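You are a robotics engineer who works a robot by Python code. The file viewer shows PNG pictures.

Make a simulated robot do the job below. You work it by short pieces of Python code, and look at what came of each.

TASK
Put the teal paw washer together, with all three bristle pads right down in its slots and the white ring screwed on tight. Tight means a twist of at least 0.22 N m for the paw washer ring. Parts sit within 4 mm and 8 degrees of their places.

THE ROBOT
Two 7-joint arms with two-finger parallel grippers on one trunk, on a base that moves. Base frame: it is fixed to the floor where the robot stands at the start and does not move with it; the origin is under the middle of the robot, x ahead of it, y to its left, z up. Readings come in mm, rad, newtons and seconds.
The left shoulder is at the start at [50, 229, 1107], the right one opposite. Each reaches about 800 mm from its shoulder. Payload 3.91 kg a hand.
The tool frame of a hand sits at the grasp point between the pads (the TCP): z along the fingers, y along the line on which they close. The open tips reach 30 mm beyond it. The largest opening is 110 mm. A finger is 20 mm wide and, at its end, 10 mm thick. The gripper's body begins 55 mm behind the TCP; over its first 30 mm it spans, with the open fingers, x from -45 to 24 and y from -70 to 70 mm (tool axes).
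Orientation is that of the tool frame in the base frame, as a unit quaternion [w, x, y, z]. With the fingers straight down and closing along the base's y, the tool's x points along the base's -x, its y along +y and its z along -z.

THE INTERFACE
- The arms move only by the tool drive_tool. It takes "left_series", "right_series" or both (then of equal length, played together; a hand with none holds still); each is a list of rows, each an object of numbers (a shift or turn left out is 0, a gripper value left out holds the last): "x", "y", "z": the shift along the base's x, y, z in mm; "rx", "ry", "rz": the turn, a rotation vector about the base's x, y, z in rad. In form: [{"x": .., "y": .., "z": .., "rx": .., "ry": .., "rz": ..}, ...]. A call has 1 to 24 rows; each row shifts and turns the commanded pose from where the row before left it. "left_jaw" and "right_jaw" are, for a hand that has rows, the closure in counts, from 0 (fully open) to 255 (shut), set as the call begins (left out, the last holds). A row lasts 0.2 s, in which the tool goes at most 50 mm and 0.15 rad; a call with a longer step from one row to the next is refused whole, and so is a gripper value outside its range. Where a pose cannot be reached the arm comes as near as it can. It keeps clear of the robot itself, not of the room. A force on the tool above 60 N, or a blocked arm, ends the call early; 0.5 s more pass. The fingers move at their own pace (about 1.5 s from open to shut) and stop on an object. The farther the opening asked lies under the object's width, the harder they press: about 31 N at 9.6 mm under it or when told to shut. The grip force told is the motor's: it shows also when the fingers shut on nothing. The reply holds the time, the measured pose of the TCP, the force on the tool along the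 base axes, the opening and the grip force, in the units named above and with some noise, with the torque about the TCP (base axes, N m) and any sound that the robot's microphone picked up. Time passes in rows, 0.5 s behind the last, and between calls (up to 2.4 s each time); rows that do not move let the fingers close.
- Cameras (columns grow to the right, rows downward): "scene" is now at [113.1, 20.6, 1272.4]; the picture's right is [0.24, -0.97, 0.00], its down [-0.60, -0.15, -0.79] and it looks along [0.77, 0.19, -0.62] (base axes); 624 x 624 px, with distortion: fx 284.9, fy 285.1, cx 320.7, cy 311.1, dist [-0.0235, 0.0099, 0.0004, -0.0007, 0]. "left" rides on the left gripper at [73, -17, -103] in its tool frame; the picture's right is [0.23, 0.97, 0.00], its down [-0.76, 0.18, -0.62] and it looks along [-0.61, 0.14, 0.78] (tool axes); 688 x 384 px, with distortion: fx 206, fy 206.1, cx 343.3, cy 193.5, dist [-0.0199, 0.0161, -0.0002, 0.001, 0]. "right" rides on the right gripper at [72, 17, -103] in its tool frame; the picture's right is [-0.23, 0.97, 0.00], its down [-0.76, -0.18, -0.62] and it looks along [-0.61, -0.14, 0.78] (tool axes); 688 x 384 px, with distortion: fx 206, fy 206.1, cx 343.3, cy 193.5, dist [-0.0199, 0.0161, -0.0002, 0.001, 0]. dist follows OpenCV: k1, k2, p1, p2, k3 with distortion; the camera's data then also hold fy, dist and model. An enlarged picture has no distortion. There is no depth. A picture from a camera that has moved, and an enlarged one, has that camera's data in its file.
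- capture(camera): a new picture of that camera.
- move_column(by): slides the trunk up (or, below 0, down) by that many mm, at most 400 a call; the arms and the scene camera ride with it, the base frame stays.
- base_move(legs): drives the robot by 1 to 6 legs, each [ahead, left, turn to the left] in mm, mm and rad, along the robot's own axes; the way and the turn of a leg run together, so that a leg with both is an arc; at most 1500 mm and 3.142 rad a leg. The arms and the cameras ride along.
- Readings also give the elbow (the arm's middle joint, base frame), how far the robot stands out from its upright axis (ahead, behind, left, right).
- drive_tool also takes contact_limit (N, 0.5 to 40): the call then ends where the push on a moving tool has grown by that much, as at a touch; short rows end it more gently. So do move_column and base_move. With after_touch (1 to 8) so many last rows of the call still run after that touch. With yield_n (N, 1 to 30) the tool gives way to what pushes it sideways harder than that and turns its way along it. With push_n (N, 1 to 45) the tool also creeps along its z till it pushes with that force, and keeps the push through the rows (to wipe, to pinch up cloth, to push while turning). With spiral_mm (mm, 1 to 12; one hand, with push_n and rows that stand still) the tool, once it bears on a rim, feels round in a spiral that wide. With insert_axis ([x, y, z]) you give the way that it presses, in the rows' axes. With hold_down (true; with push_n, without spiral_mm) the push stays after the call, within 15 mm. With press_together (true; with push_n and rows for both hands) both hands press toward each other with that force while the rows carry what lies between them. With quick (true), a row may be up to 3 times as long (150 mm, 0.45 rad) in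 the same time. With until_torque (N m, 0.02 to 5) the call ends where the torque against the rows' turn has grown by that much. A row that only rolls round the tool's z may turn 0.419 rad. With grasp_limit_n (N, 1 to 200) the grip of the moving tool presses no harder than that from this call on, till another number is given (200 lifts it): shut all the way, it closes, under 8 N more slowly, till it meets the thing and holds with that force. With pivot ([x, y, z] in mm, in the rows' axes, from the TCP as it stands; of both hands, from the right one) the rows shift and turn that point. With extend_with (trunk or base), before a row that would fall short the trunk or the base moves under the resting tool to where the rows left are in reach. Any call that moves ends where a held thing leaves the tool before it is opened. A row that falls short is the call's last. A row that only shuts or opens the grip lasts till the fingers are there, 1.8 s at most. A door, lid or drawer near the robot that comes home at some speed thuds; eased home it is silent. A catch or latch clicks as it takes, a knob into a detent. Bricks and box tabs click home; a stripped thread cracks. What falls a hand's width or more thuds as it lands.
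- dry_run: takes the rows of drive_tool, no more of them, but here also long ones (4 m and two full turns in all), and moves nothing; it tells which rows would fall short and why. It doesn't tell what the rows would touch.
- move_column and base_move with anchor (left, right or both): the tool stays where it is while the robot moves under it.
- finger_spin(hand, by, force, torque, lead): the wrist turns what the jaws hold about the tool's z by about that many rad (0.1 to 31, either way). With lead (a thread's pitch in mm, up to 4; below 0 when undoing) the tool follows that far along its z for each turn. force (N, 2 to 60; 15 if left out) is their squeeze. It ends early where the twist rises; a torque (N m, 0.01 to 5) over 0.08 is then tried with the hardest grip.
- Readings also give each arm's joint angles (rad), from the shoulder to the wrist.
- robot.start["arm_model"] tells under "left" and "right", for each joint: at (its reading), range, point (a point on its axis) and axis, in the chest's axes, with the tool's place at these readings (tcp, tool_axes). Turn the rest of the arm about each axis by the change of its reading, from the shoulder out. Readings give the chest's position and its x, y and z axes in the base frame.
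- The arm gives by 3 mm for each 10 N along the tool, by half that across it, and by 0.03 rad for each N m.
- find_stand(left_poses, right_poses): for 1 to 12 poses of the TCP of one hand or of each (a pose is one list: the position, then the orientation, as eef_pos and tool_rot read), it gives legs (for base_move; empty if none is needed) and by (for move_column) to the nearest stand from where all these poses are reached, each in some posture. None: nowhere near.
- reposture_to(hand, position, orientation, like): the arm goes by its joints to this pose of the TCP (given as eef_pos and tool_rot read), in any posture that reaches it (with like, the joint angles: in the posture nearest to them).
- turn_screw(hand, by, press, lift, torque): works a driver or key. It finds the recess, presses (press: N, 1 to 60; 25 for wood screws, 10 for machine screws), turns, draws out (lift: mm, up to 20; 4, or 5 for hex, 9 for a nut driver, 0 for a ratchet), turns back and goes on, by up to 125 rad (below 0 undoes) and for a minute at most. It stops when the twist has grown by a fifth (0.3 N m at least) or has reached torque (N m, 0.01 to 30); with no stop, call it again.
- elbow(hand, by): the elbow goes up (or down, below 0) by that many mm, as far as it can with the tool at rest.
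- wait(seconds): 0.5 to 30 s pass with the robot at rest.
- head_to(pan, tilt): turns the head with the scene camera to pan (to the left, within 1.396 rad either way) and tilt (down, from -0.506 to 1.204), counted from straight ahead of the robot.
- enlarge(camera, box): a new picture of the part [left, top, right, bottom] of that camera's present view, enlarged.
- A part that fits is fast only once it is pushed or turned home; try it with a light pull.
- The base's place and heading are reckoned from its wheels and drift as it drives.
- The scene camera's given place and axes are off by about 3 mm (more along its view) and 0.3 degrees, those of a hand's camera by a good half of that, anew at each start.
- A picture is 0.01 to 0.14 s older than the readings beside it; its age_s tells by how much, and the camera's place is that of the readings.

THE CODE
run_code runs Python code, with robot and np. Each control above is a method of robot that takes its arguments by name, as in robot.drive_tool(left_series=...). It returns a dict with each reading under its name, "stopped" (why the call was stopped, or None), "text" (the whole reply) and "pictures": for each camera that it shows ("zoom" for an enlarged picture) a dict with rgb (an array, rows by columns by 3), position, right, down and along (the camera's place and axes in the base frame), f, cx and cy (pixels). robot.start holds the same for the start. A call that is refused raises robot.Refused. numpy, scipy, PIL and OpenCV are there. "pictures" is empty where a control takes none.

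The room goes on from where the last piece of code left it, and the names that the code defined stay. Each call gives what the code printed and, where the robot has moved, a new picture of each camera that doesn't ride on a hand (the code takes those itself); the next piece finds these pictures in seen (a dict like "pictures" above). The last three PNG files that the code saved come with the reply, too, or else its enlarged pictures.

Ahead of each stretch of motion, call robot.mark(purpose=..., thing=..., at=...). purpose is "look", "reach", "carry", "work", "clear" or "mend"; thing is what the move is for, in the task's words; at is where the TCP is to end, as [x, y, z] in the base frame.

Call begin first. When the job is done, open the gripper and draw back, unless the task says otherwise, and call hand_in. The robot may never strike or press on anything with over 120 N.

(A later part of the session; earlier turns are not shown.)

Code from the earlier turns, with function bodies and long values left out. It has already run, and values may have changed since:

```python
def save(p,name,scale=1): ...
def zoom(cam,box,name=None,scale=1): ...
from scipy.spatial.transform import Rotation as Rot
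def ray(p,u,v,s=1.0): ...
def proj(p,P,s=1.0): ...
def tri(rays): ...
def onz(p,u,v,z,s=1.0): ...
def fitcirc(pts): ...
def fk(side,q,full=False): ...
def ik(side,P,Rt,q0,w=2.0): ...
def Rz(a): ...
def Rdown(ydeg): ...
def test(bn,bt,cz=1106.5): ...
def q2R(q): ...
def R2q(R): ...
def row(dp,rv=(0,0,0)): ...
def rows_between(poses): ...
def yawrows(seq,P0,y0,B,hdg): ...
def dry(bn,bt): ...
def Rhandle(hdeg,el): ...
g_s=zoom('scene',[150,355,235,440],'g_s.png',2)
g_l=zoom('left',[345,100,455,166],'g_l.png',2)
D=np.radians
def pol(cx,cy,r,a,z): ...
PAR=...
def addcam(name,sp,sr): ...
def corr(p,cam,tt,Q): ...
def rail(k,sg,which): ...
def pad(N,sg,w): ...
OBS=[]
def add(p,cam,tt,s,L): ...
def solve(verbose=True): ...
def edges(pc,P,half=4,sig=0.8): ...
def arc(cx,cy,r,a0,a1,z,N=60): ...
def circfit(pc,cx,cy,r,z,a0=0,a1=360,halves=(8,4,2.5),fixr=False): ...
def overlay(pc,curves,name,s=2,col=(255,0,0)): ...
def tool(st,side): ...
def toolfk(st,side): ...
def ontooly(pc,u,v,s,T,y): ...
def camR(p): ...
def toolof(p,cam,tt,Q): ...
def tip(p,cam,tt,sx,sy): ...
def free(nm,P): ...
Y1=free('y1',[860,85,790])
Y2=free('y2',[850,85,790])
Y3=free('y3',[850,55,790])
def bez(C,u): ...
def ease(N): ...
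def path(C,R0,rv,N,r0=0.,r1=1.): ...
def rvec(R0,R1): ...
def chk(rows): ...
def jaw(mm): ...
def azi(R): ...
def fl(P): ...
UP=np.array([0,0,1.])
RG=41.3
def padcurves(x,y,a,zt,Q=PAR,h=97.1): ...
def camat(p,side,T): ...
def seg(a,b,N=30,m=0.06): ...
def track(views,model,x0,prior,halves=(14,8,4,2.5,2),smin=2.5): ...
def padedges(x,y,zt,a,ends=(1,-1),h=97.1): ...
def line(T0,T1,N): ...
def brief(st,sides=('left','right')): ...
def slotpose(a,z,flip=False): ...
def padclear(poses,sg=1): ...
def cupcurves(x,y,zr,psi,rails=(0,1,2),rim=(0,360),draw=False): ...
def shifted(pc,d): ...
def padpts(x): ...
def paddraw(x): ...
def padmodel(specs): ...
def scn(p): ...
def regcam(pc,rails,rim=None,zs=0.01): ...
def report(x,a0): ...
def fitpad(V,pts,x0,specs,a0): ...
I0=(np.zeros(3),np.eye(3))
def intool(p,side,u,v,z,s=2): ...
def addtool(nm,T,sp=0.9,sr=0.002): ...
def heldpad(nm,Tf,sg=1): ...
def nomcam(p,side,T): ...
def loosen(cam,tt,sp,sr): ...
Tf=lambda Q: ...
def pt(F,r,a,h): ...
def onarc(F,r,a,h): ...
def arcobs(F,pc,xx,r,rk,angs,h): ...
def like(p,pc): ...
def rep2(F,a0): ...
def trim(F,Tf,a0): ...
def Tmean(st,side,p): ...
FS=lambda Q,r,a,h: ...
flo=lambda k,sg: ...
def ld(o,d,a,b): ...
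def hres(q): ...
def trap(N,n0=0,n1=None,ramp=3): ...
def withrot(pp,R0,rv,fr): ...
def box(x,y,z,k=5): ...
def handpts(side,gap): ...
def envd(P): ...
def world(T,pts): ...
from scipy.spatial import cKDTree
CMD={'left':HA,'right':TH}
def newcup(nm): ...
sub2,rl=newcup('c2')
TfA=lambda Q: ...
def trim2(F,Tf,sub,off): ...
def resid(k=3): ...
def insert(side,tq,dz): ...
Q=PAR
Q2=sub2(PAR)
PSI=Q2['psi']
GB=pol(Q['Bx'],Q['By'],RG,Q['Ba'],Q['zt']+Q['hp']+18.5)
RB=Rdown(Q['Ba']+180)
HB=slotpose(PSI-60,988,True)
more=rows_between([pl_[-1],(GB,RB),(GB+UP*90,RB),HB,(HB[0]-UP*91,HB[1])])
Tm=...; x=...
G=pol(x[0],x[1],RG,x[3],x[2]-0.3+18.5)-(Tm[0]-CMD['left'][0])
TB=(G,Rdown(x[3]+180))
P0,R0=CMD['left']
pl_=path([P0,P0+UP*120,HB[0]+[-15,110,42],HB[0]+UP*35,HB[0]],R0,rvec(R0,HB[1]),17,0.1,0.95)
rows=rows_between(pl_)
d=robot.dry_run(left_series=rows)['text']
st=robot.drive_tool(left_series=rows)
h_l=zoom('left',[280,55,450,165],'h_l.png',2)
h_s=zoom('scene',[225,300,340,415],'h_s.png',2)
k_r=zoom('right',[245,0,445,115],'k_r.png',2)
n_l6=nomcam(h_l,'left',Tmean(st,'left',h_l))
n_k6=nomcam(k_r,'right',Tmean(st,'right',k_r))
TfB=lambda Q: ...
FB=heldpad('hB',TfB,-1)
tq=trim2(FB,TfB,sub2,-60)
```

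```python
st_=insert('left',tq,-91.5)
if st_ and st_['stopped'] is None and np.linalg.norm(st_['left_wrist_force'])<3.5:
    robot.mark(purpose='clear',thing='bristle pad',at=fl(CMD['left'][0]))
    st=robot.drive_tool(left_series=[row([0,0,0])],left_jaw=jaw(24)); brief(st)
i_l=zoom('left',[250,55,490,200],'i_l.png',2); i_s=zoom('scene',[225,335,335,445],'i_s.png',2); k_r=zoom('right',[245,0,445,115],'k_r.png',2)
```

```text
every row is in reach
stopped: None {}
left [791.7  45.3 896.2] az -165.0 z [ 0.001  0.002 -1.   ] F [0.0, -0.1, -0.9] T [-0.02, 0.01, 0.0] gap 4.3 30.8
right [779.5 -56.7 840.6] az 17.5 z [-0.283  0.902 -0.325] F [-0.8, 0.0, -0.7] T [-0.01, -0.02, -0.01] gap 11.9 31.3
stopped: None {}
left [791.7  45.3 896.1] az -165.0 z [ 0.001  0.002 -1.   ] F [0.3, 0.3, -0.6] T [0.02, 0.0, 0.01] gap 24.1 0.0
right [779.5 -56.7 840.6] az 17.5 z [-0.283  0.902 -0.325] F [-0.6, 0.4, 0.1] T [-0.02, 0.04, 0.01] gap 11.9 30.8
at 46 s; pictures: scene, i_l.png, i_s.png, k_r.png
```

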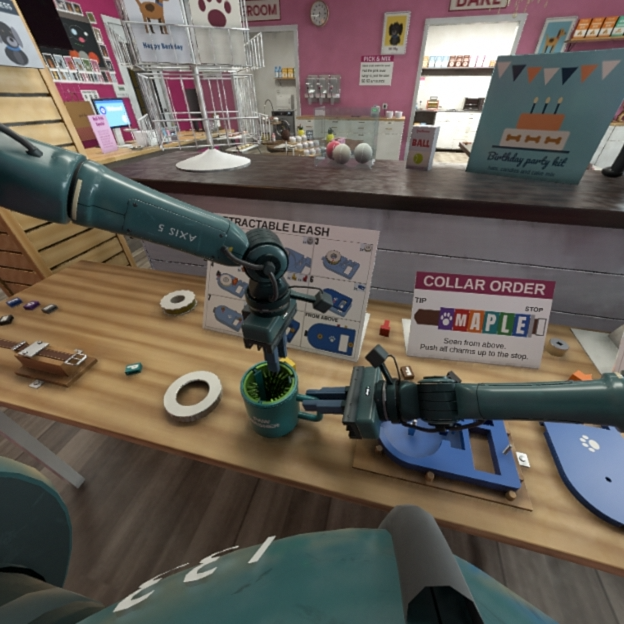

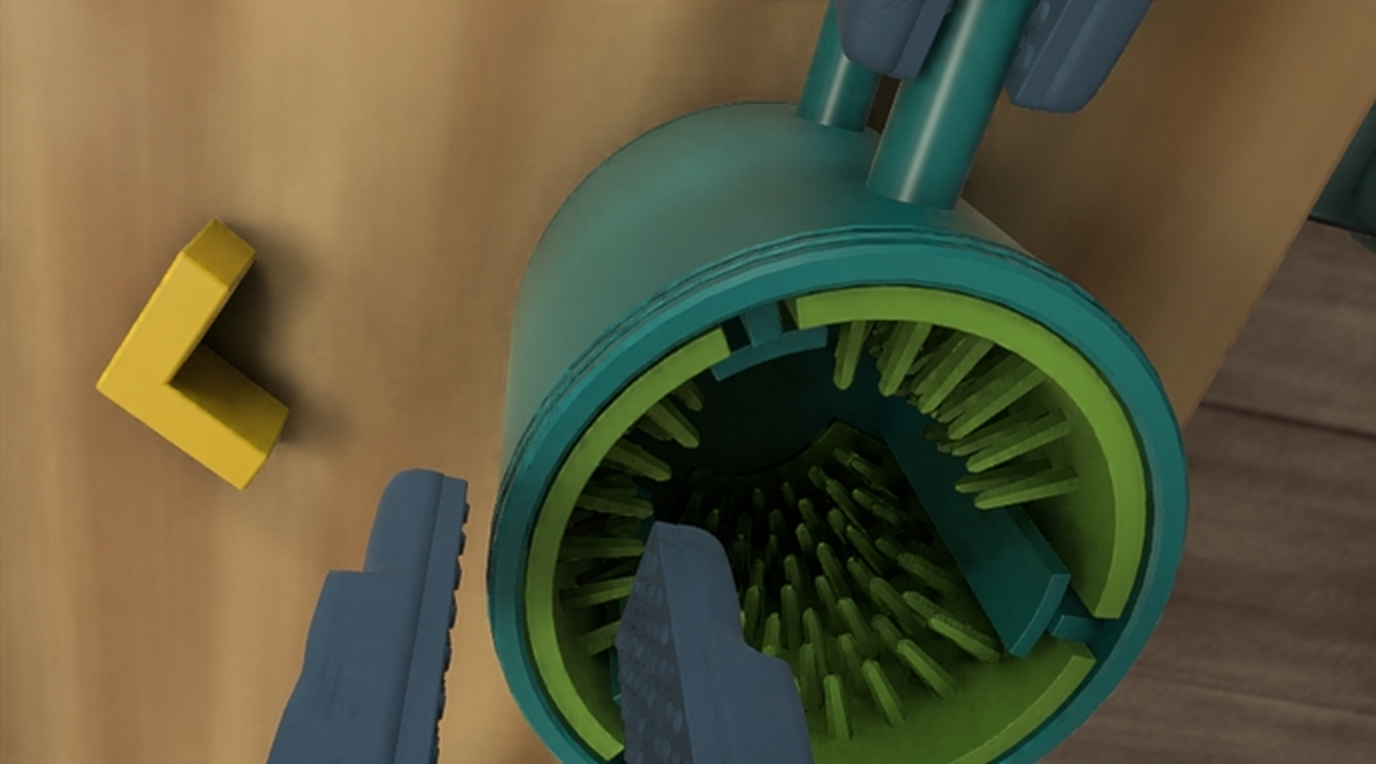

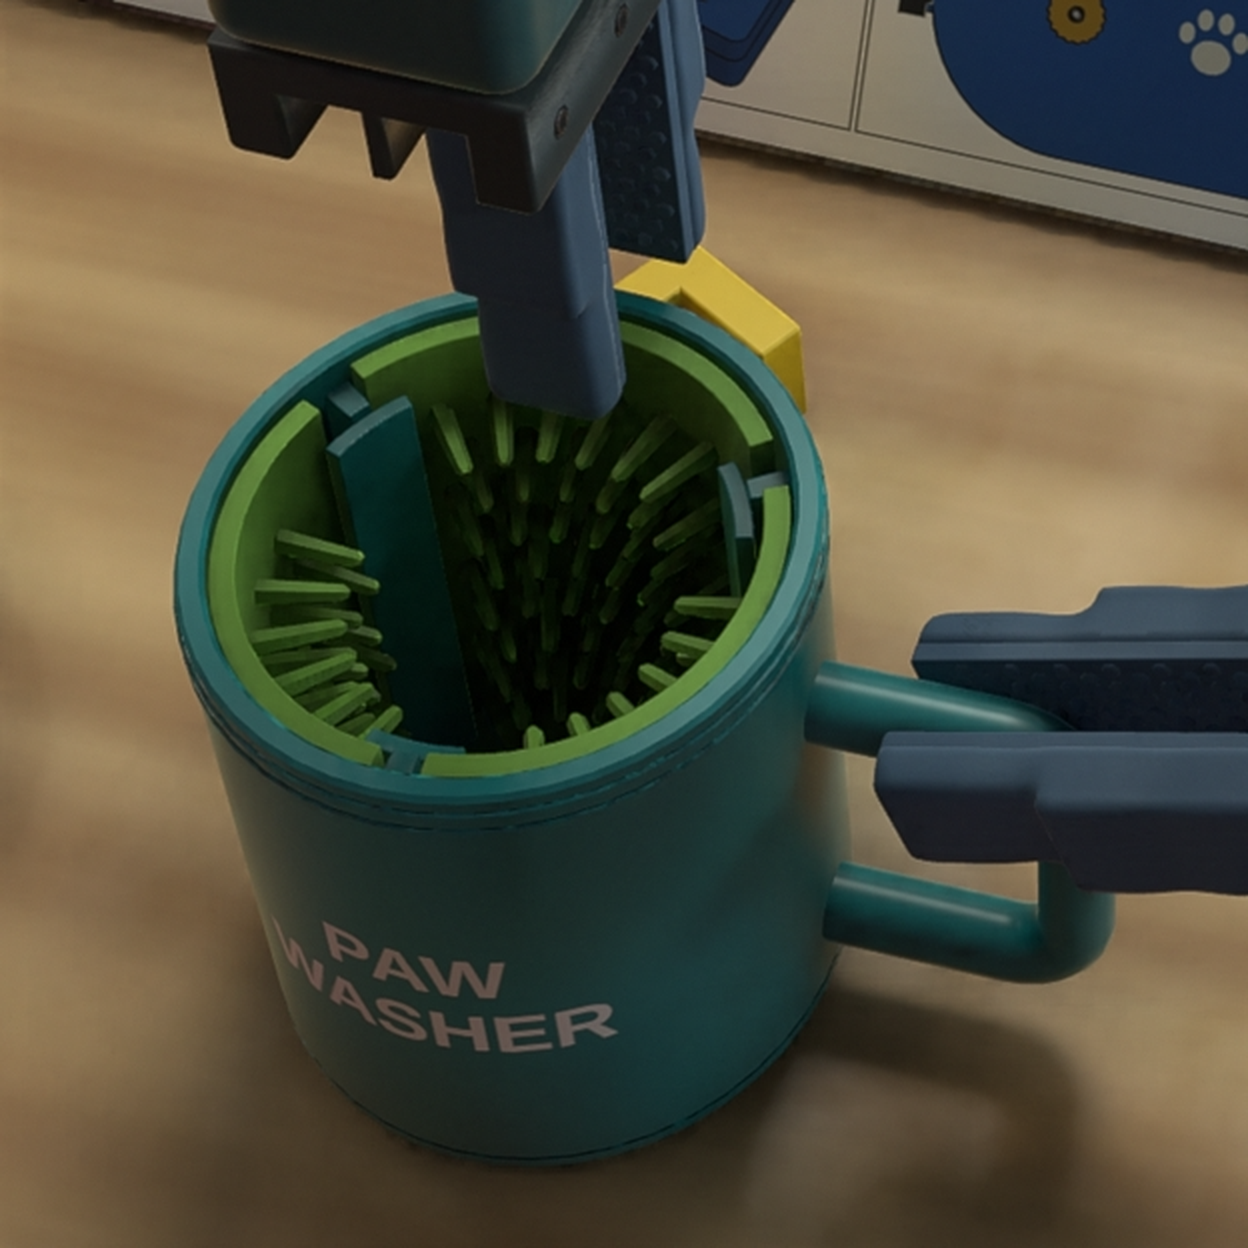

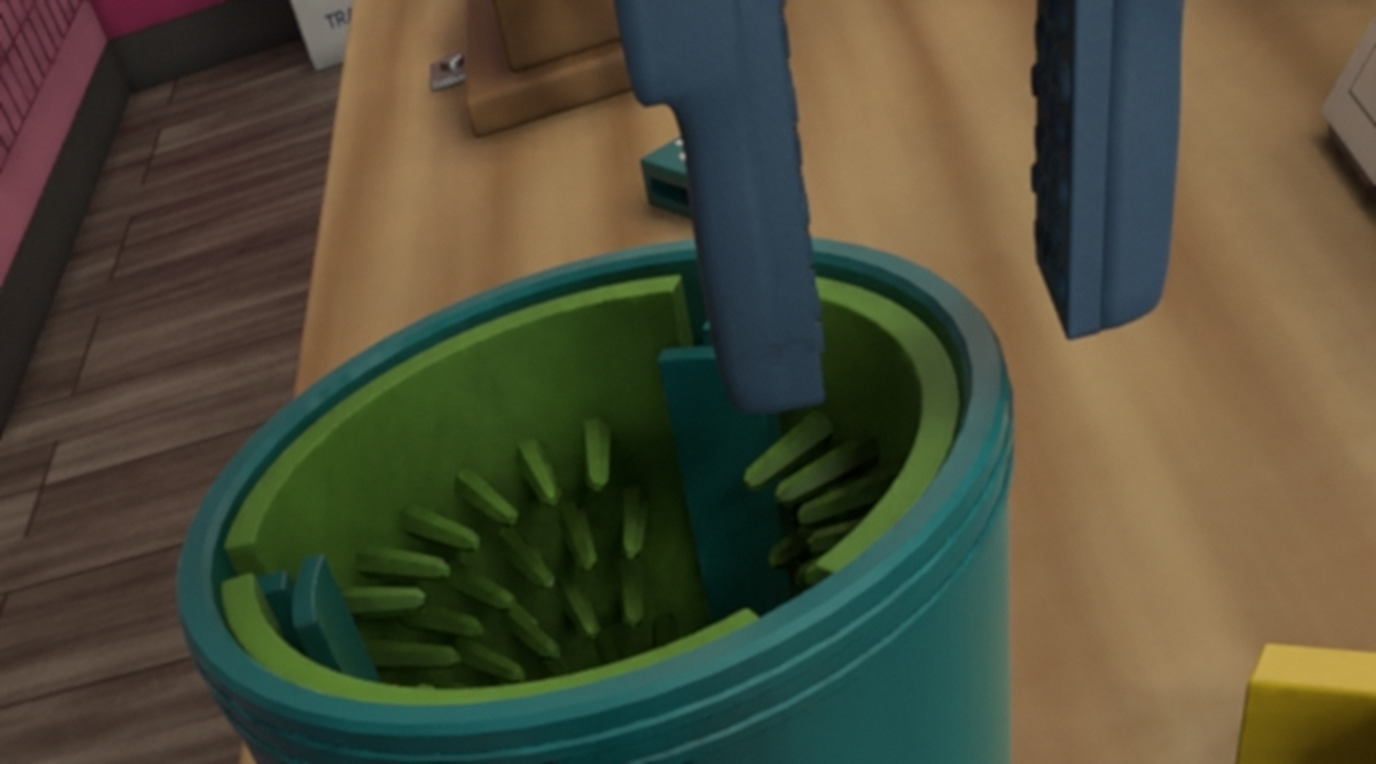

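```python
Q=PAR; Q2=sub2(PAR); CUP=np.array([Q2['cx'],Q2['cy']]); ZR=Q['zr']+8.05
for p,cam,tt in ((g_s,'scene',1),(g_l,'left',1)): print(circfit(corr(p,cam,tt,Q),696,200,32.7,Q['zt']+18,halves=(8,4,3)))
RING=np.array([695.8,200.3]); RR_=43.3
def orb(C,az,z,sg=-1,r=RR_): return (pol(C[0],C[1],sg*r,az,z),Rdown(az))
for sg in (-1,1):
    poses=[CMD['left'],orb(RING,290,880,sg),orb(RING,300,796,sg),orb(RING,310,900,sg),orb(CUP,385,915,sg)]+[orb(CUP,a,888,sg) for a in range(385,40,-20)]
    print(sg,list(enumerate(range(385,40,-20),5)))
    print(robot.dry_run(left_series=rows_between(poses))['text'])
print(st['text'])
```

```text
(array([695.698, 200.912,  32.786]), 0.04, 90)
(array([695.733, 200.522,  32.768]), 0.04, 90)
-1 [(5, 385), (6, 365), (7, 345), (8, 325), (9, 305), (10, 285), (11, 265), (12, 245), (13, 225), (14, 205), (15, 185), (16, 165), (17, 145), (18, 125), (19, 105), (20, 85), (21, 65), (22, 45)]
every row is in reach
1 [(5, 385), (6, 365), (7, 345), (8, 325), (9, 305), (10, 285), (11, 265), (12, 245), (13, 225), (14, 205), (15, 185), (16, 165), (17, 145), (18, 125), (19, 105), (20, 85), (21, 65), (22, 45)]
left hand would fall short: row 22 (row 22: joint 1, 7 at its end (1 is at the shoulder); short by 9.0 mm and 0.227 rad; another posture of the arm reaches the last pose; with extend_with the robot looks for a place from which the rows are in reach)
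clock: 45.8
left_eef_pos: [791.7, 45.3, 896.1]
left_tool_rot: [-0.001, 0.793, -0.609, 0.0]
left_wrist_force: [0.3, 0.3, -0.6]
left_mean force: [0.1, -0.02, -0.32]
left_wrist_torque: [0.02, 0.0, 0.01]
left_finger_gap: 24.1
left_finger_force: 0.0
left_joint angles: [-1.016, 2.534, 0.775, 1.873, -1.223, 1.038, -0.632]
left_elbow: [577.2, 193.9, 1230.0]
right_eef_pos: [779.5, -56.7, 840.6]
right_tool_rot: [-0.468, 0.481, 0.656, 0.344]
right_wrist_force: [-0.6, 0.4, 0.1]
right_mean force: [-0.22, -0.26, 0.08]
right_wrist_torque: [-0.02, 0.04, 0.01]
right_finger_gap: 11.9
right_finger_force: 30.8
right_joint angles: [1.41, 0.422, -2.046, 1.724, -2.576, -0.225, 0.682]
right_elbow: [850.4, -487.9, 1051.2]
left joints allow a turn about the tool's z of: [2.269, -3.665]
trunk travel left (down, up): [-327.0, 176.0]
robot x, y, heading: [428.8, -268.5, 0.308]
stands out: [498.0, 295.0, 467.0, 408.0]
chest position: [428.3, -266.7, 1106.6]
chest axes: [[0.9526, 0.3041, 0.0], [-0.3041, 0.9526, 0.0], [0.0, 0.0, 1.0]]
head pan, tilt: [0.241, 0.663]
at 46 s; pictures: scene
```

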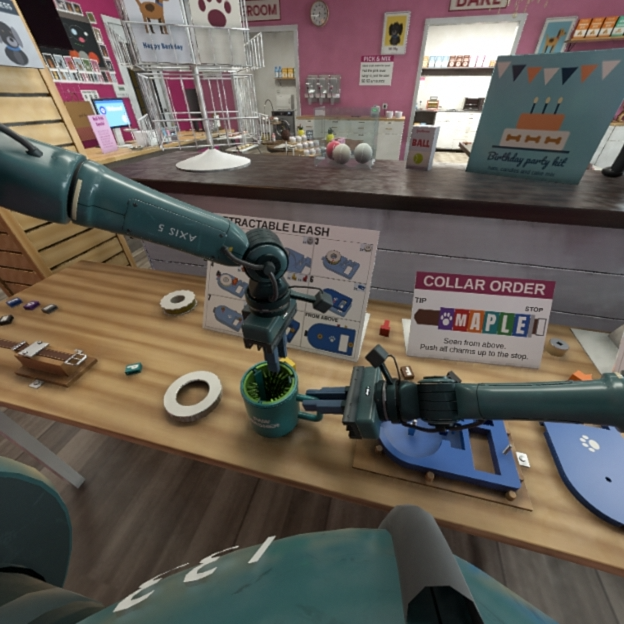

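```python
print('orbit',[round(cKDTree(world(CMD['right'],handpts('right',12))).query(world(orb(CUP,a,885),handpts('left',36)))[0].min()) for a in range(385,40,-20)])
RING=np.array([695.7,200.6]); ZRT=Q['zt']+18.3
G=orb(RING,300,ZRT+42); P0,R0=CMD['left']; N=17
pl_=withrot(path([P0,P0+UP*50,G[0]+UP*140,G[0]],R0,[0,0,0],N),R0,[0,0,D(300-(azi(R0)+360))],trap(N,0,16))
rows=rows_between(pl_); print(chk(rows),[round(envd(world(T,handpts('left',38)))) for T in pl_])
d=robot.dry_run(left_series=rows)['text']; print(d); assert 'every row' in d
robot.mark(purpose='reach',thing='white ring',at=fl(G[0]))
st=robot.drive_tool(left_series=rows,left_jaw=jaw(38)); CMD['left']=pl_[-1]; brief(st)
a_l=zoom('left',[260,65,500,200])
Tm=Tmean(st,'left',a_l); pc=camat(a_l,'left',Tm); x0=np.r_[RING,ZRT]
x,sd,q,m=track([pc],lambda x,i:[arc(x[0],x[1],55.65,170,330,x[2]),arc(x[0],x[1],32.72,-60,110,x[2])],x0,[3,3,1],halves=(9,5,3,2)); print(x,x-x0,sd,q,m,Tm[0]-CMD['left'][0])
overlay(pc,[arc(x[0],x[1],55.65,0,360,x[2]),arc(x[0],x[1],32.72,0,360,x[2]),arc(x[0],x[1],55.65,-40,100,x[2]-18.3)],'a_l.png')
```

```text
orbit [50, 56, 62, 69, 74, 77, 73, 67, 61, 52, 33, 17, 21, 12, 12, 13, 24, 43]
(np.float64(25.2), np.float64(0.137)) [2, 8, 16, 24, 30, 35, 37, 41, 52, 68, 85, 79, 63, 47, 31, 17, 7, 1]
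every row is in reach
stopped: None {}
left [674.1 238.4 820.8] az -60.1 z [ 0.005 -0.003 -1.   ] F [0.4, -0.3, -0.2] T [-0.01, -0.03, 0.0] gap 38.1 0.0
right [779.5 -56.8 840.6] az 17.5 z [-0.283  0.902 -0.325] F [0.4, -0.6, 0.4] T [0.03, -0.01, -0.01] gap 11.9 31.2
[694.584 201.232 778.605] [-1.116  0.632 -0.355] [0.058 0.194 0.3  ] 0.93 85 [ 0.101  0.484 -0.583]
at 50 s; pictures: scene, a_l.png
```

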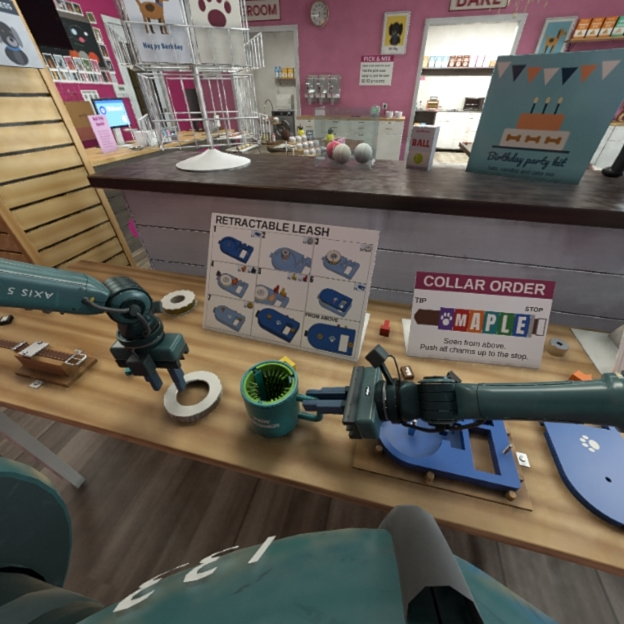

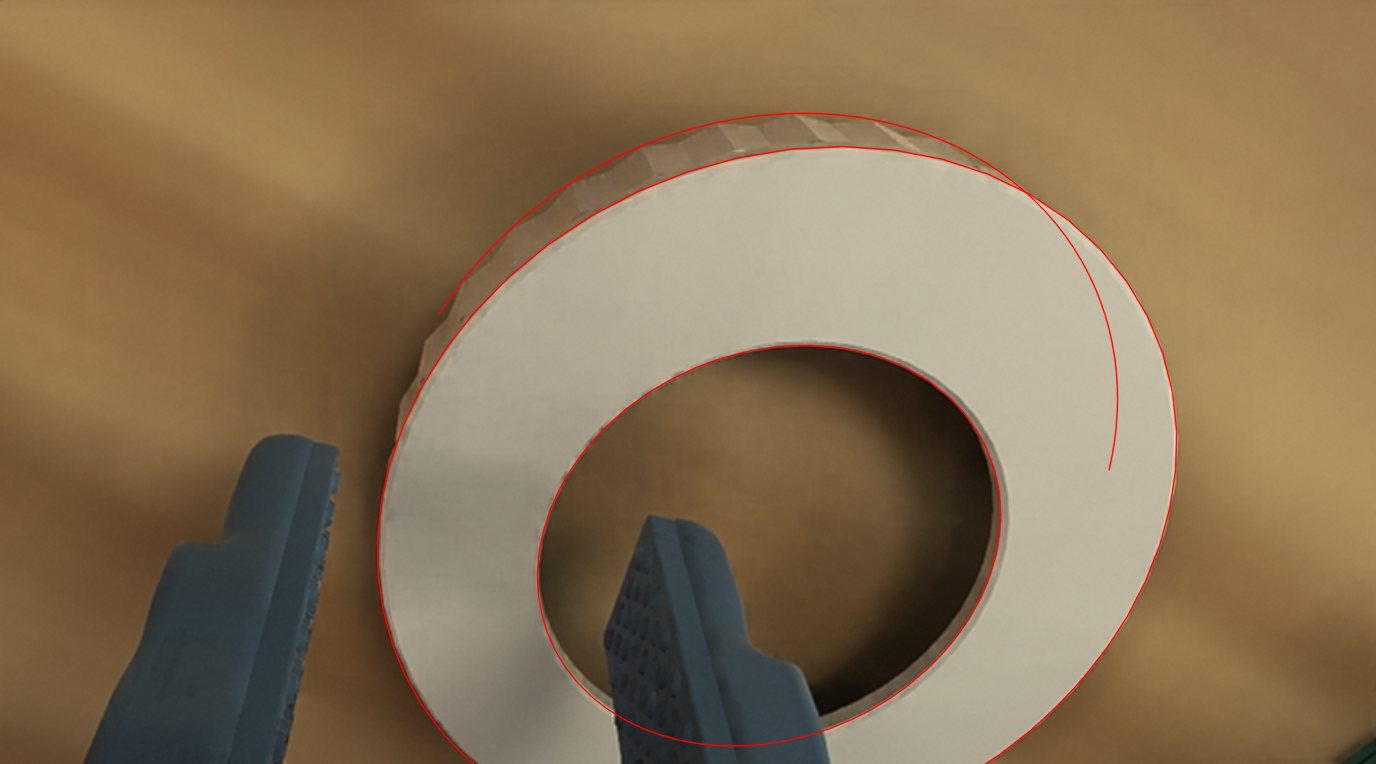

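```python
G=orb(x[:2],300,x[2]+0.4+18); G=(G[0]-(Tm[0]-CMD['left'][0]),G[1])
robot.mark(purpose='reach',thing='white ring',at=fl(G[0]))
st=robot.drive_tool(left_series=rows_between(line(CMD['left'],G,4))); CMD['left']=G; brief(st,('left',))
assert st['stopped'] is None and abs(st['left_wrist_force'][2])<3
st=robot.drive_tool(left_series=[row([0,0,0])],left_jaw=255); brief(st,('left',))
a_l=zoom('left',[260,65,500,200])
def ringcurves(x,spec):
    R=Rot.from_rotvec(D([x[3],x[4],0])).as_matrix()
    return [np.array(x[:3])+arc(0,0,r,a0,a1,h)@R.T for r,a0,a1,h in spec]
def ringinhand(p,x0=(0,43.3,18.4,0,0),name='a_l.png'):
    pc=camat(p,'left',I0)
    xr,sd,q,m=track([pc],lambda x,i:ringcurves(x,[(55.65,50,170,0),(32.72,-50,70,0)]),x0,[2,2,1,2,2],halves=(12,7,4,2.5,2)); print('ring in hand',xr,sd,q,m)
    overlay(pc,ringcurves(xr,[(55.65,0,360,0),(32.72,0,360,0),(55.65,-70,70,18.3)]),name); return xr
xr=ringinhand(a_l)
```

```text
stopped: None {}
left [672.5 238.2 795.2] az -60.1 z [ 0.005 -0.003 -1.   ] F [0.1, 0.2, 0.2] T [-0.01, 0.03, 0.0] gap 38.1 0.0
stopped: None {}
left [672.6 238.3 795.2] az -60.1 z [ 0.002 -0.001 -1.   ] F [-0.3, -0.1, 0.1] T [0.01, 0.0, -0.01] gap 23.0 31.0
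ring in hand [-0.328 43.182 18.396 -0.235  0.042] [0.278 0.471 0.908 0.452 0.458] 0.94 87
at 52 s; pictures: scene, a_l.png
```

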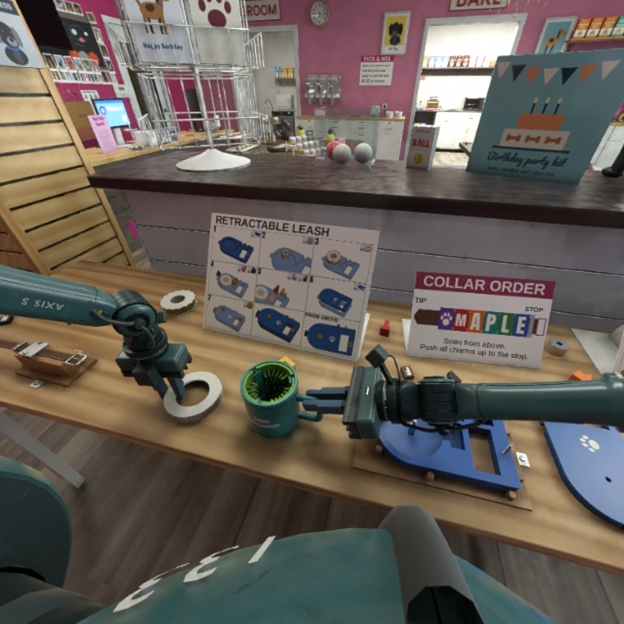

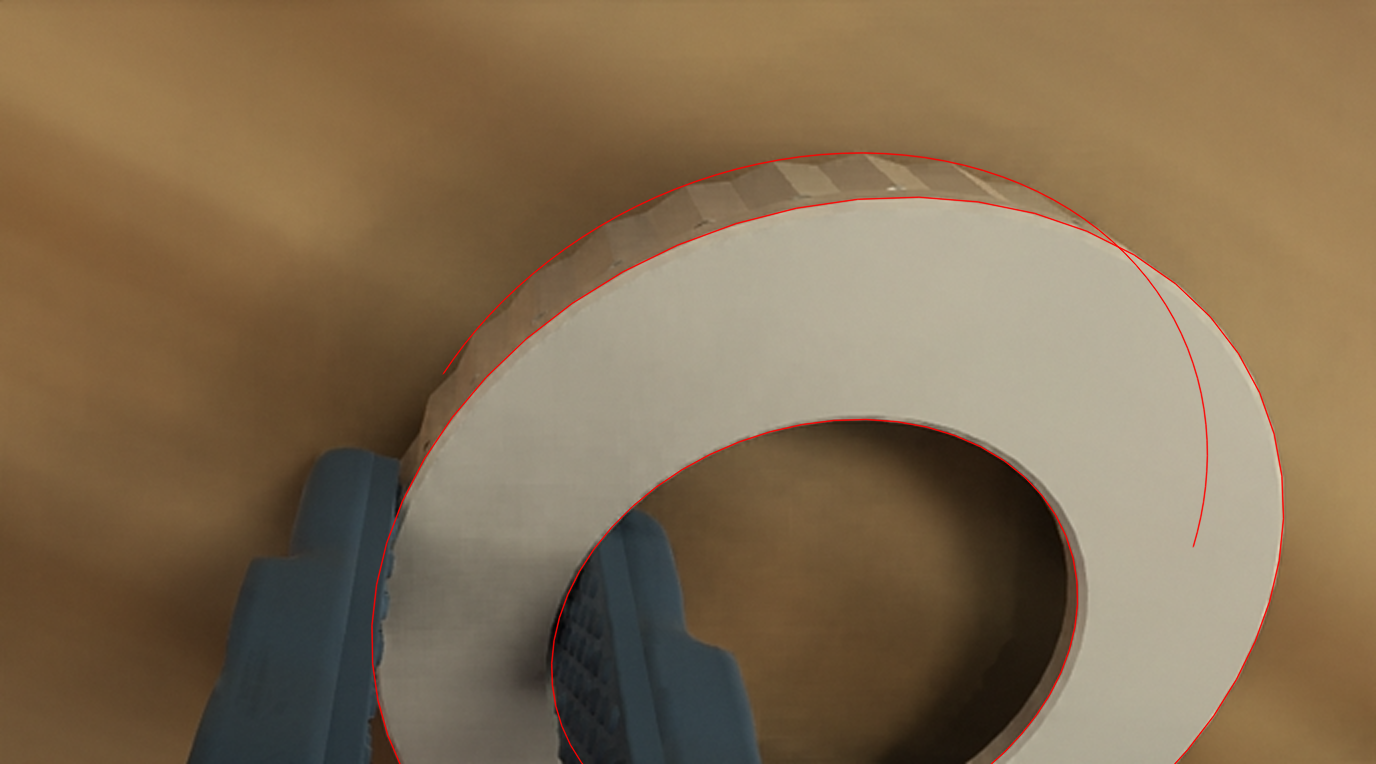

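```python
P0,R0=CMD['left']; C0=P0+R0[:,1]*RR_; C1=np.r_[CUP,913]; N=17
cp=withrot(path([C0,C0+UP*150,C1+[-15,45,50],C1+UP*30,C1],R0,[0,0,0],N),R0,[0,0,D(85)],trap(N,1,16))
pl_=[(c-R[:,1]*RR_,R) for c,R in cp]; rows=rows_between(pl_)
print(chk(rows),[round(max(np.hypot(*(c[:2]-CUP))-106,c[2]-36.7-ZR)) for c,R in cp])
d=robot.dry_run(left_series=rows)['text']; print(d); assert 'every row' in d
robot.mark(purpose='carry',thing='white ring',at=fl(pl_[-1][0]))
st=robot.drive_tool(left_series=rows); CMD['left']=pl_[-1]; brief(st); print(st['left_joint angles'])
a_l=zoom('left',[260,65,500,200]); xr=ringinhand(a_l)
h_s=zoom('scene',[215,325,335,445],'h_s.png',2); k_r=zoom('right',[215,0,455,135],'k_r.png',2)
```

```text
(np.float64(27.5), np.float64(0.12)) [71, 71, 70, 69, 66, 61, 53, 40, 24, 25, 35, 40, 42, 39, 34, 26, 18, 12]
every row is in reach
stopped: None {}
left [711.4  16.9 912.3] az 24.7 z [-0.002 -0.003 -1.   ] F [-0.3, -0.5, -0.7] T [0.02, 0.01, 0.0] gap 23.0 30.9
right [779.5 -56.6 840.6] az 17.3 z [-0.281  0.903 -0.324] F [-0.5, -0.3, -0.7] T [0.01, 0.01, 0.01] gap 11.9 31.6
[-0.82, 2.484, 0.675, 2.213, -1.26, 0.96, 2.883]
ring in hand [-0.354 43.302 18.366 -0.124 -0.036] [0.28  0.469 0.912 0.447 0.452] 0.98 87
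at 55 s; pictures: scene, a_l.png, h_s.png, k_r.png
```

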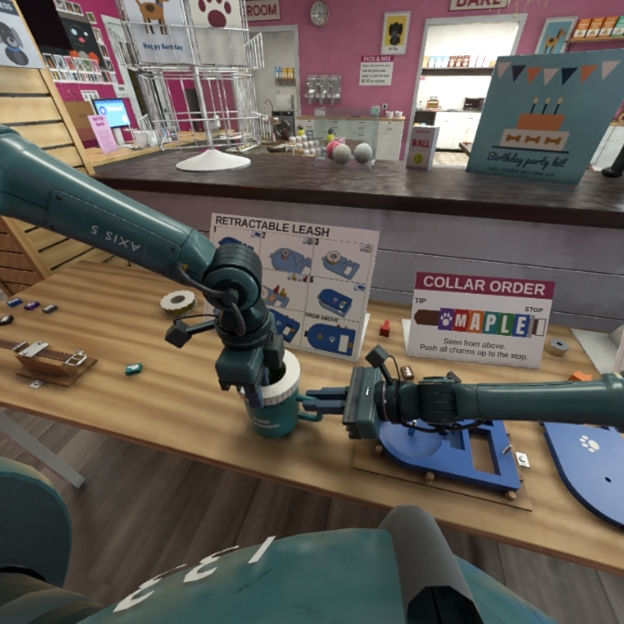

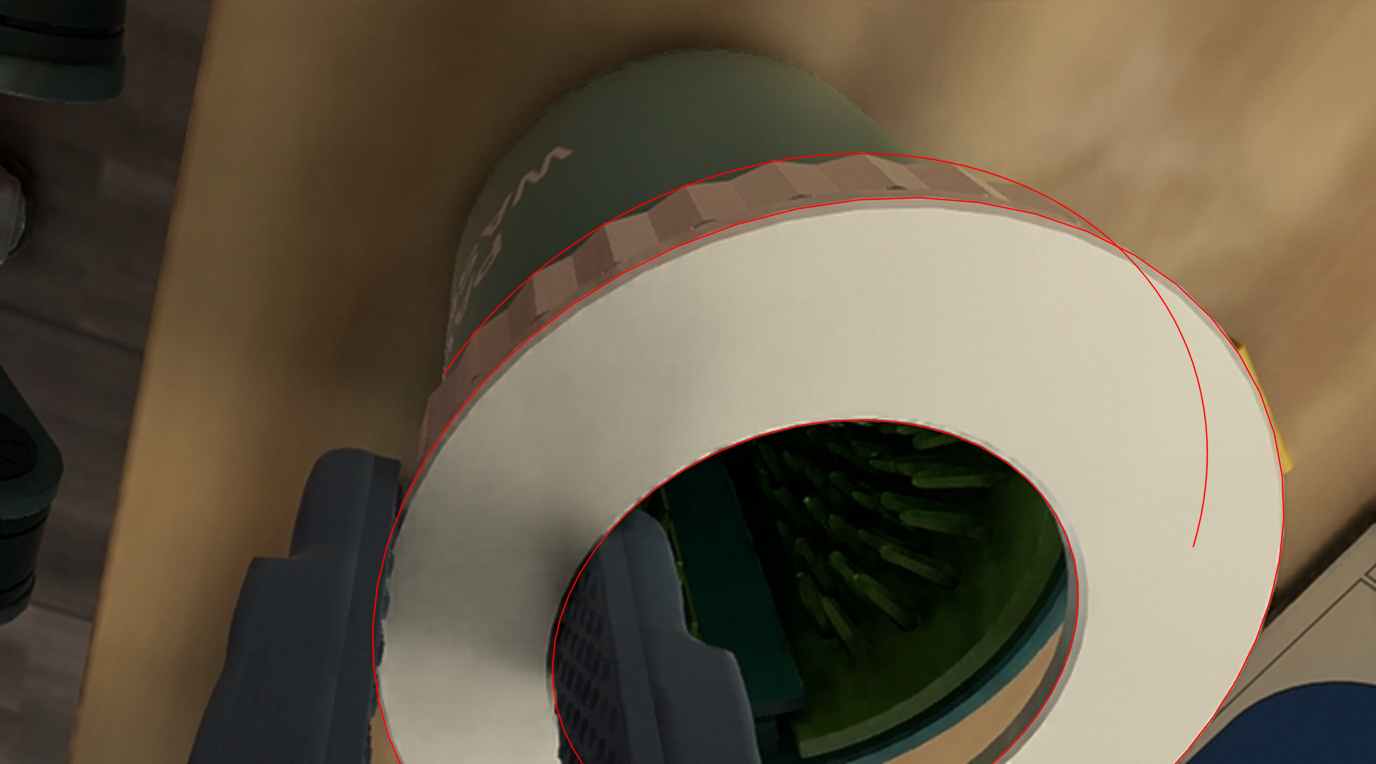

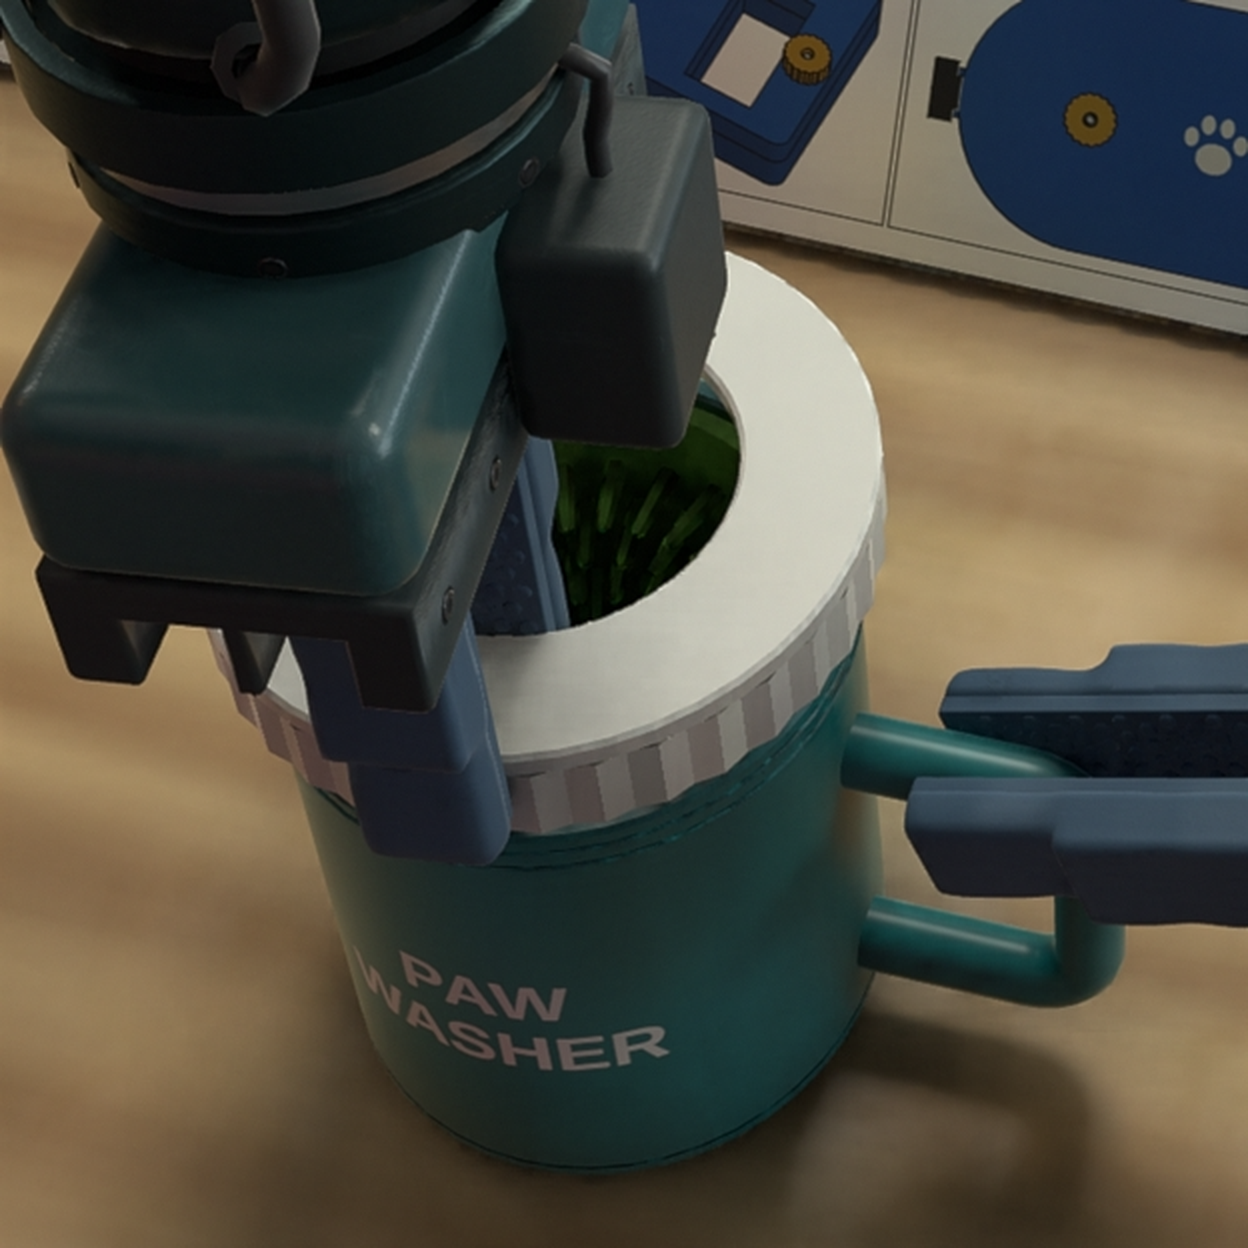

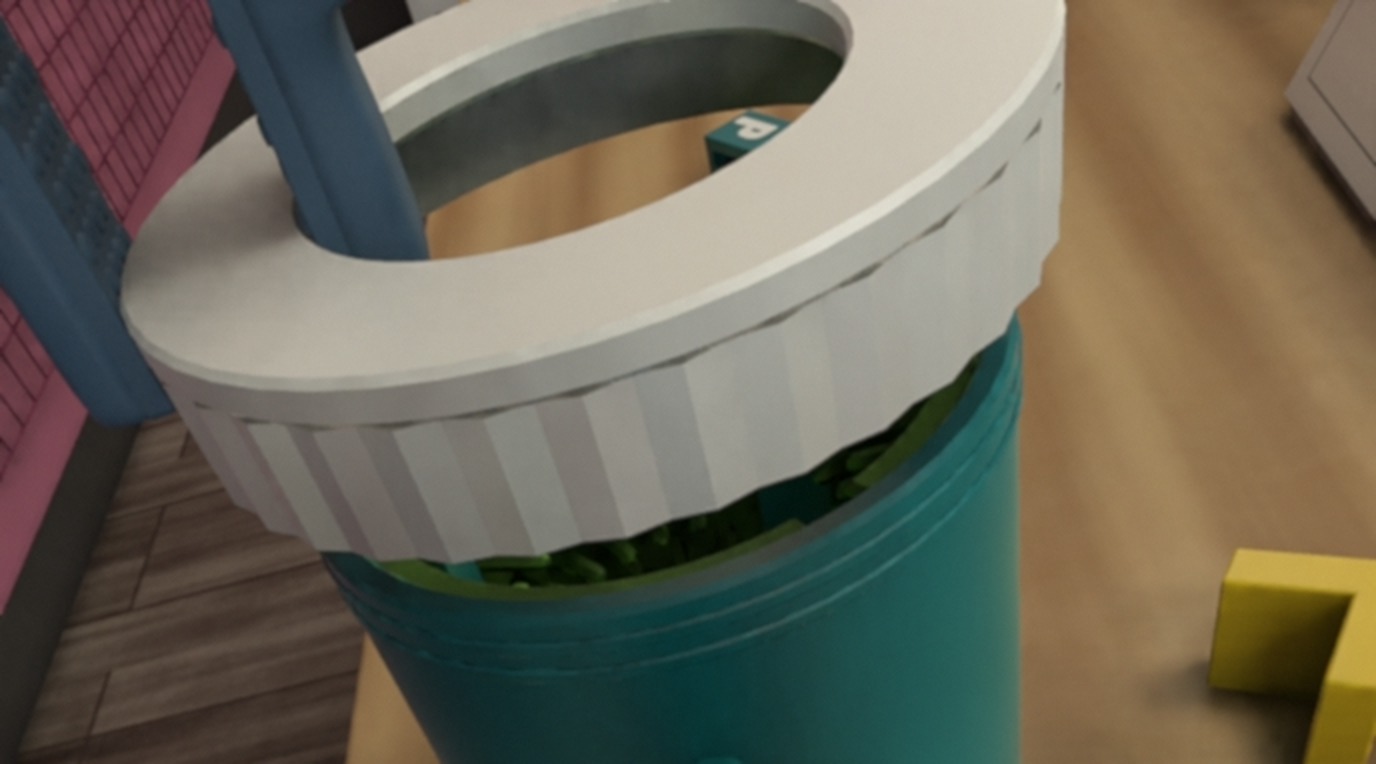

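```python
KR=corr(n_k6,'right',6,PAR); SC=corr(OBS[-2][0],'scene',6,PAR)
def ringworld(k_r,h_s,x0,spec,prior=(2,2,2,1,1),halves=(9,6,4,2.5,2),draw=True):
    V=[like(k_r,KR),like(h_s,SC)]
    xw,sd,q,m=track(V,lambda x,i:ringcurves(x,spec[i]),x0,prior,halves=halves); print('ring',xw,'off',xw[:2]-CUP,sd,q,m)
    if draw:
        for pc,nm in zip(V,('k_r.png','h_s.png')):
            overlay(pc,ringcurves(xw,[(55.65,0,360,0),(32.72,0,360,0),(55.65,0,360,-18.3)])+[(arc(*CUP,49.4,0,360,z),(255,255,0)) for z in (ZR,PAR['zt'])],nm)
    return xw
Tm=Tmean(st,'left',a_l); c0=Tm[0]+Tm[1]@xr[:3]; print(c0,CUP,ZR)
xw=ringworld(k_r,h_s,[*c0,0,0],[[(55.65,165,195,0),(32.72,-100,-10,0),(55.65,125,140,0)],[(55.65,-35,15,0),(32.72,-130,-40,0)]])
```

```text
[750.658  34.072 893.893] [752.065  33.606] 864.6121819193645
ring [751.214  34.017 894.955  -0.117  -0.011] off [-0.852  0.412] [0.061 0.061 0.029 0.056 0.047] 0.97 290
at 55 s; pictures: k_r.png, h_s.png
```

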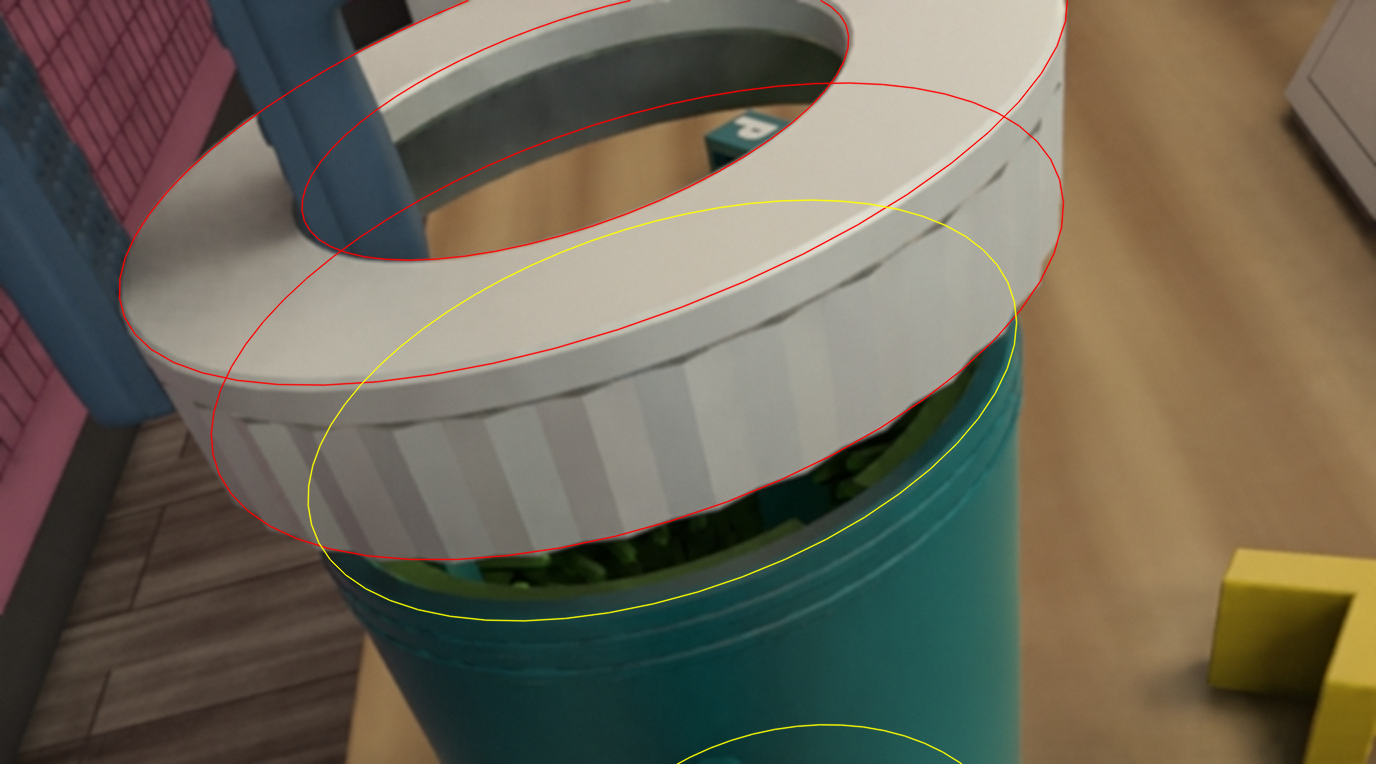

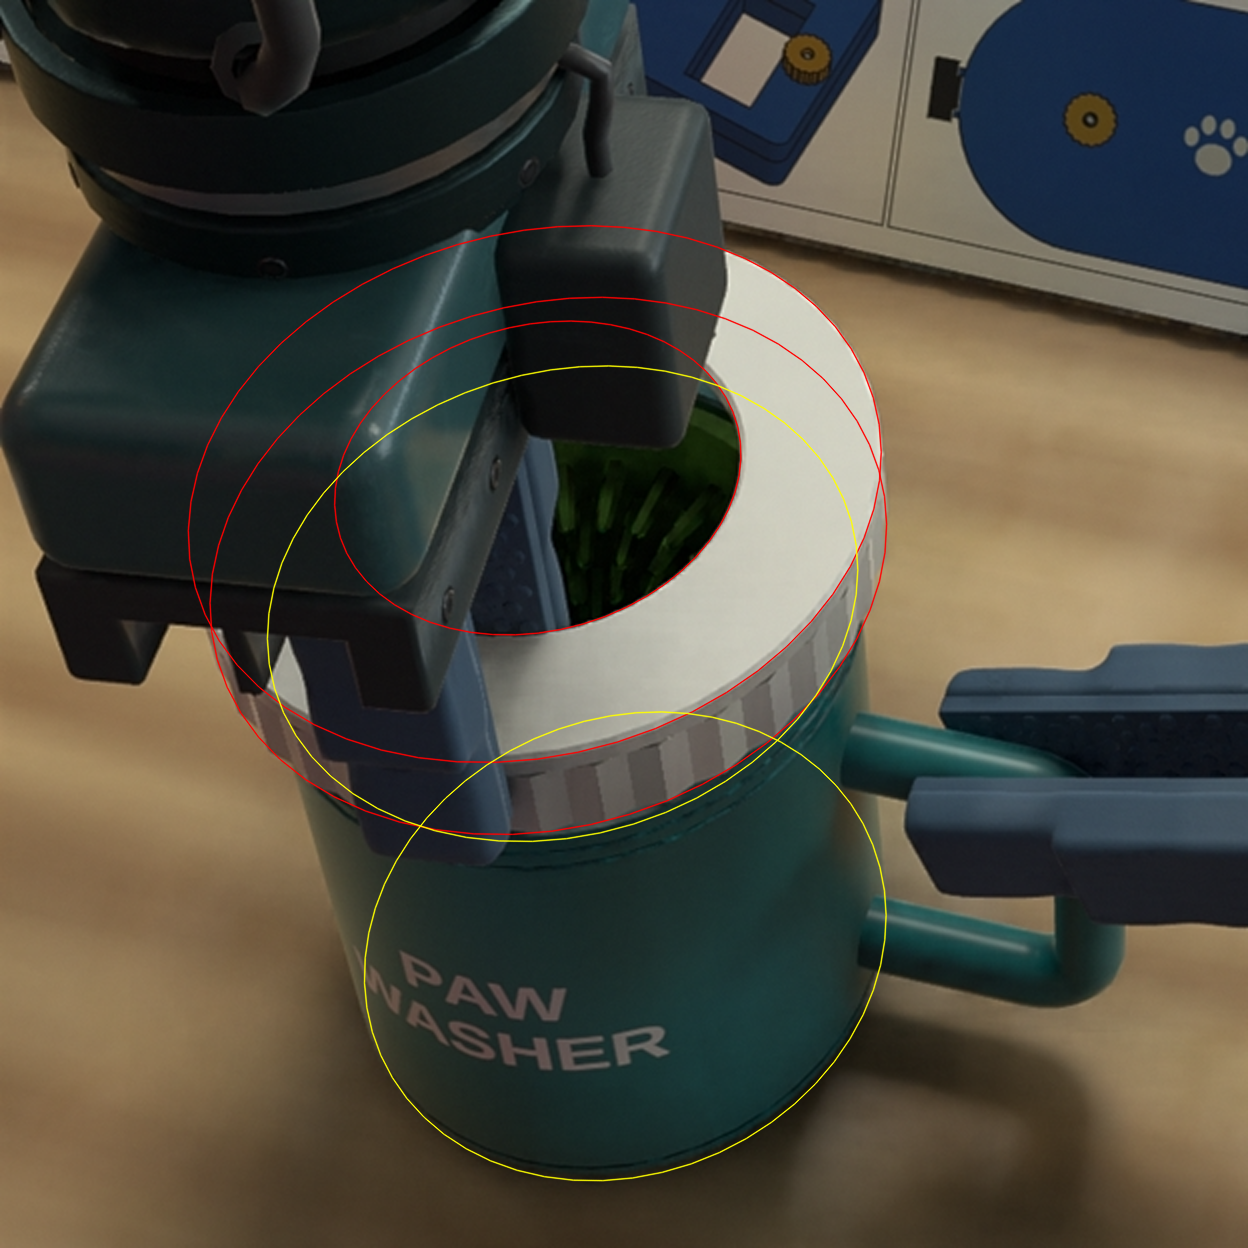

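```python
rows=[row([0.5,-0.25,-3]),row([0.35,-0.15,-4]),row([0,0,-3])]+[row([0,0,-1.2])]*15
robot.mark(purpose='carry',thing='white ring',at=fl(CMD['left'][0]+[0.85,-0.4,-22]))
st=robot.drive_tool(left_series=rows,contact_limit=3); brief(st); print(st['text'])
a_l=zoom('left',[260,65,500,200]); xr=ringinhand(a_l)
h_s=zoom('scene',[215,325,335,445]); k_r=zoom('right',[215,0,455,135])
Tm=Tmean(st,'left',a_l); c0=Tm[0]+Tm[1]@xr[:3]; print(c0)
xw=ringworld(k_r,h_s,[*CUP,c0[2]+0.8,0,0],[[(55.65,165,195,0),(32.72,-100,-10,0),(55.65,20,135,0)],[(55.65,-35,15,0),(32.72,-110,-40,0)]])
```

```text
stopped: stopped in row 12 (left hand): the force on the tool changed by as much as was asked; the commanded pose now lies on the row's line, as far along as the tool got {}
left [713.3  16.  894.3] az 24.9 z [-0.002 -0.003 -1.   ] F [-1.6, 0.6, 0.3] T [-0.04, 0.01, -0.03] gap 23.0 30.8
right [780.2 -56.  839.4] az 17.2 z [-0.278  0.903 -0.328] F [1.6, -0.5, -0.8] T [0.03, -0.09, 0.01] gap 11.9 30.7
clock: 58.1
left_eef_pos: [713.3, 16.0, 894.3]
left_tool_rot: [0.0, 0.538, 0.843, -0.002]
left_wrist_force: [-1.6, 0.6, 0.3]
left_wrist_torque: [-0.04, 0.01, -0.03]
left_finger_gap: 23.0
left_finger_force: 30.8
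left_joint angles: [-0.86, 2.51, 0.653, 2.204, -1.304, 0.915, 2.911]
left_elbow: [552.0, 196.6, 1264.2]
right_eef_pos: [780.2, -56.0, 839.4]
right_tool_rot: [-0.466, 0.483, 0.656, 0.345]
right_wrist_force: [1.6, -0.5, -0.8]
right_wrist_torque: [0.03, -0.09, 0.01]
right_finger_gap: 11.9
right_finger_force: 30.7
right_joint angles: [1.408, 0.424, -2.046, 1.724, -2.578, -0.223, 0.681]
right_elbow: [849.6, -488.0, 1051.5]
left joints allow a turn about the tool's z of: [5.934, 0.0]
trunk travel left (down, up): [-327.0, 176.0]
robot x, y, heading: [428.8, -268.5, 0.308]
stands out: [454.0, 295.0, 474.0, 408.0]
chest position: [428.4, -265.6, 1107.8]
chest axes: [[0.9526, 0.3041, 0.0], [-0.3041, 0.9526, 0.0], [0.0, 0.0, 1.0]]
head pan, tilt: [0.241, 0.663]
stopped in row 12 (left hand): the force on the tool changed by as much as was asked; the commanded pose now lies on the row's line, as far along as the tool got
ring in hand [-0.338 43.34  18.353 -0.261  0.129] [0.281 0.473 0.921 0.45  0.454] 1.0 87
[752.77   33.964 876.357]
ring [752.531  33.318 877.743   0.133   0.091] off [ 0.466 -0.288] [0.067 0.065 0.036 0.06  0.055] 0.85 293
at 58 s; pictures: scene, a_l.png, k_r.png, h_s.png
```

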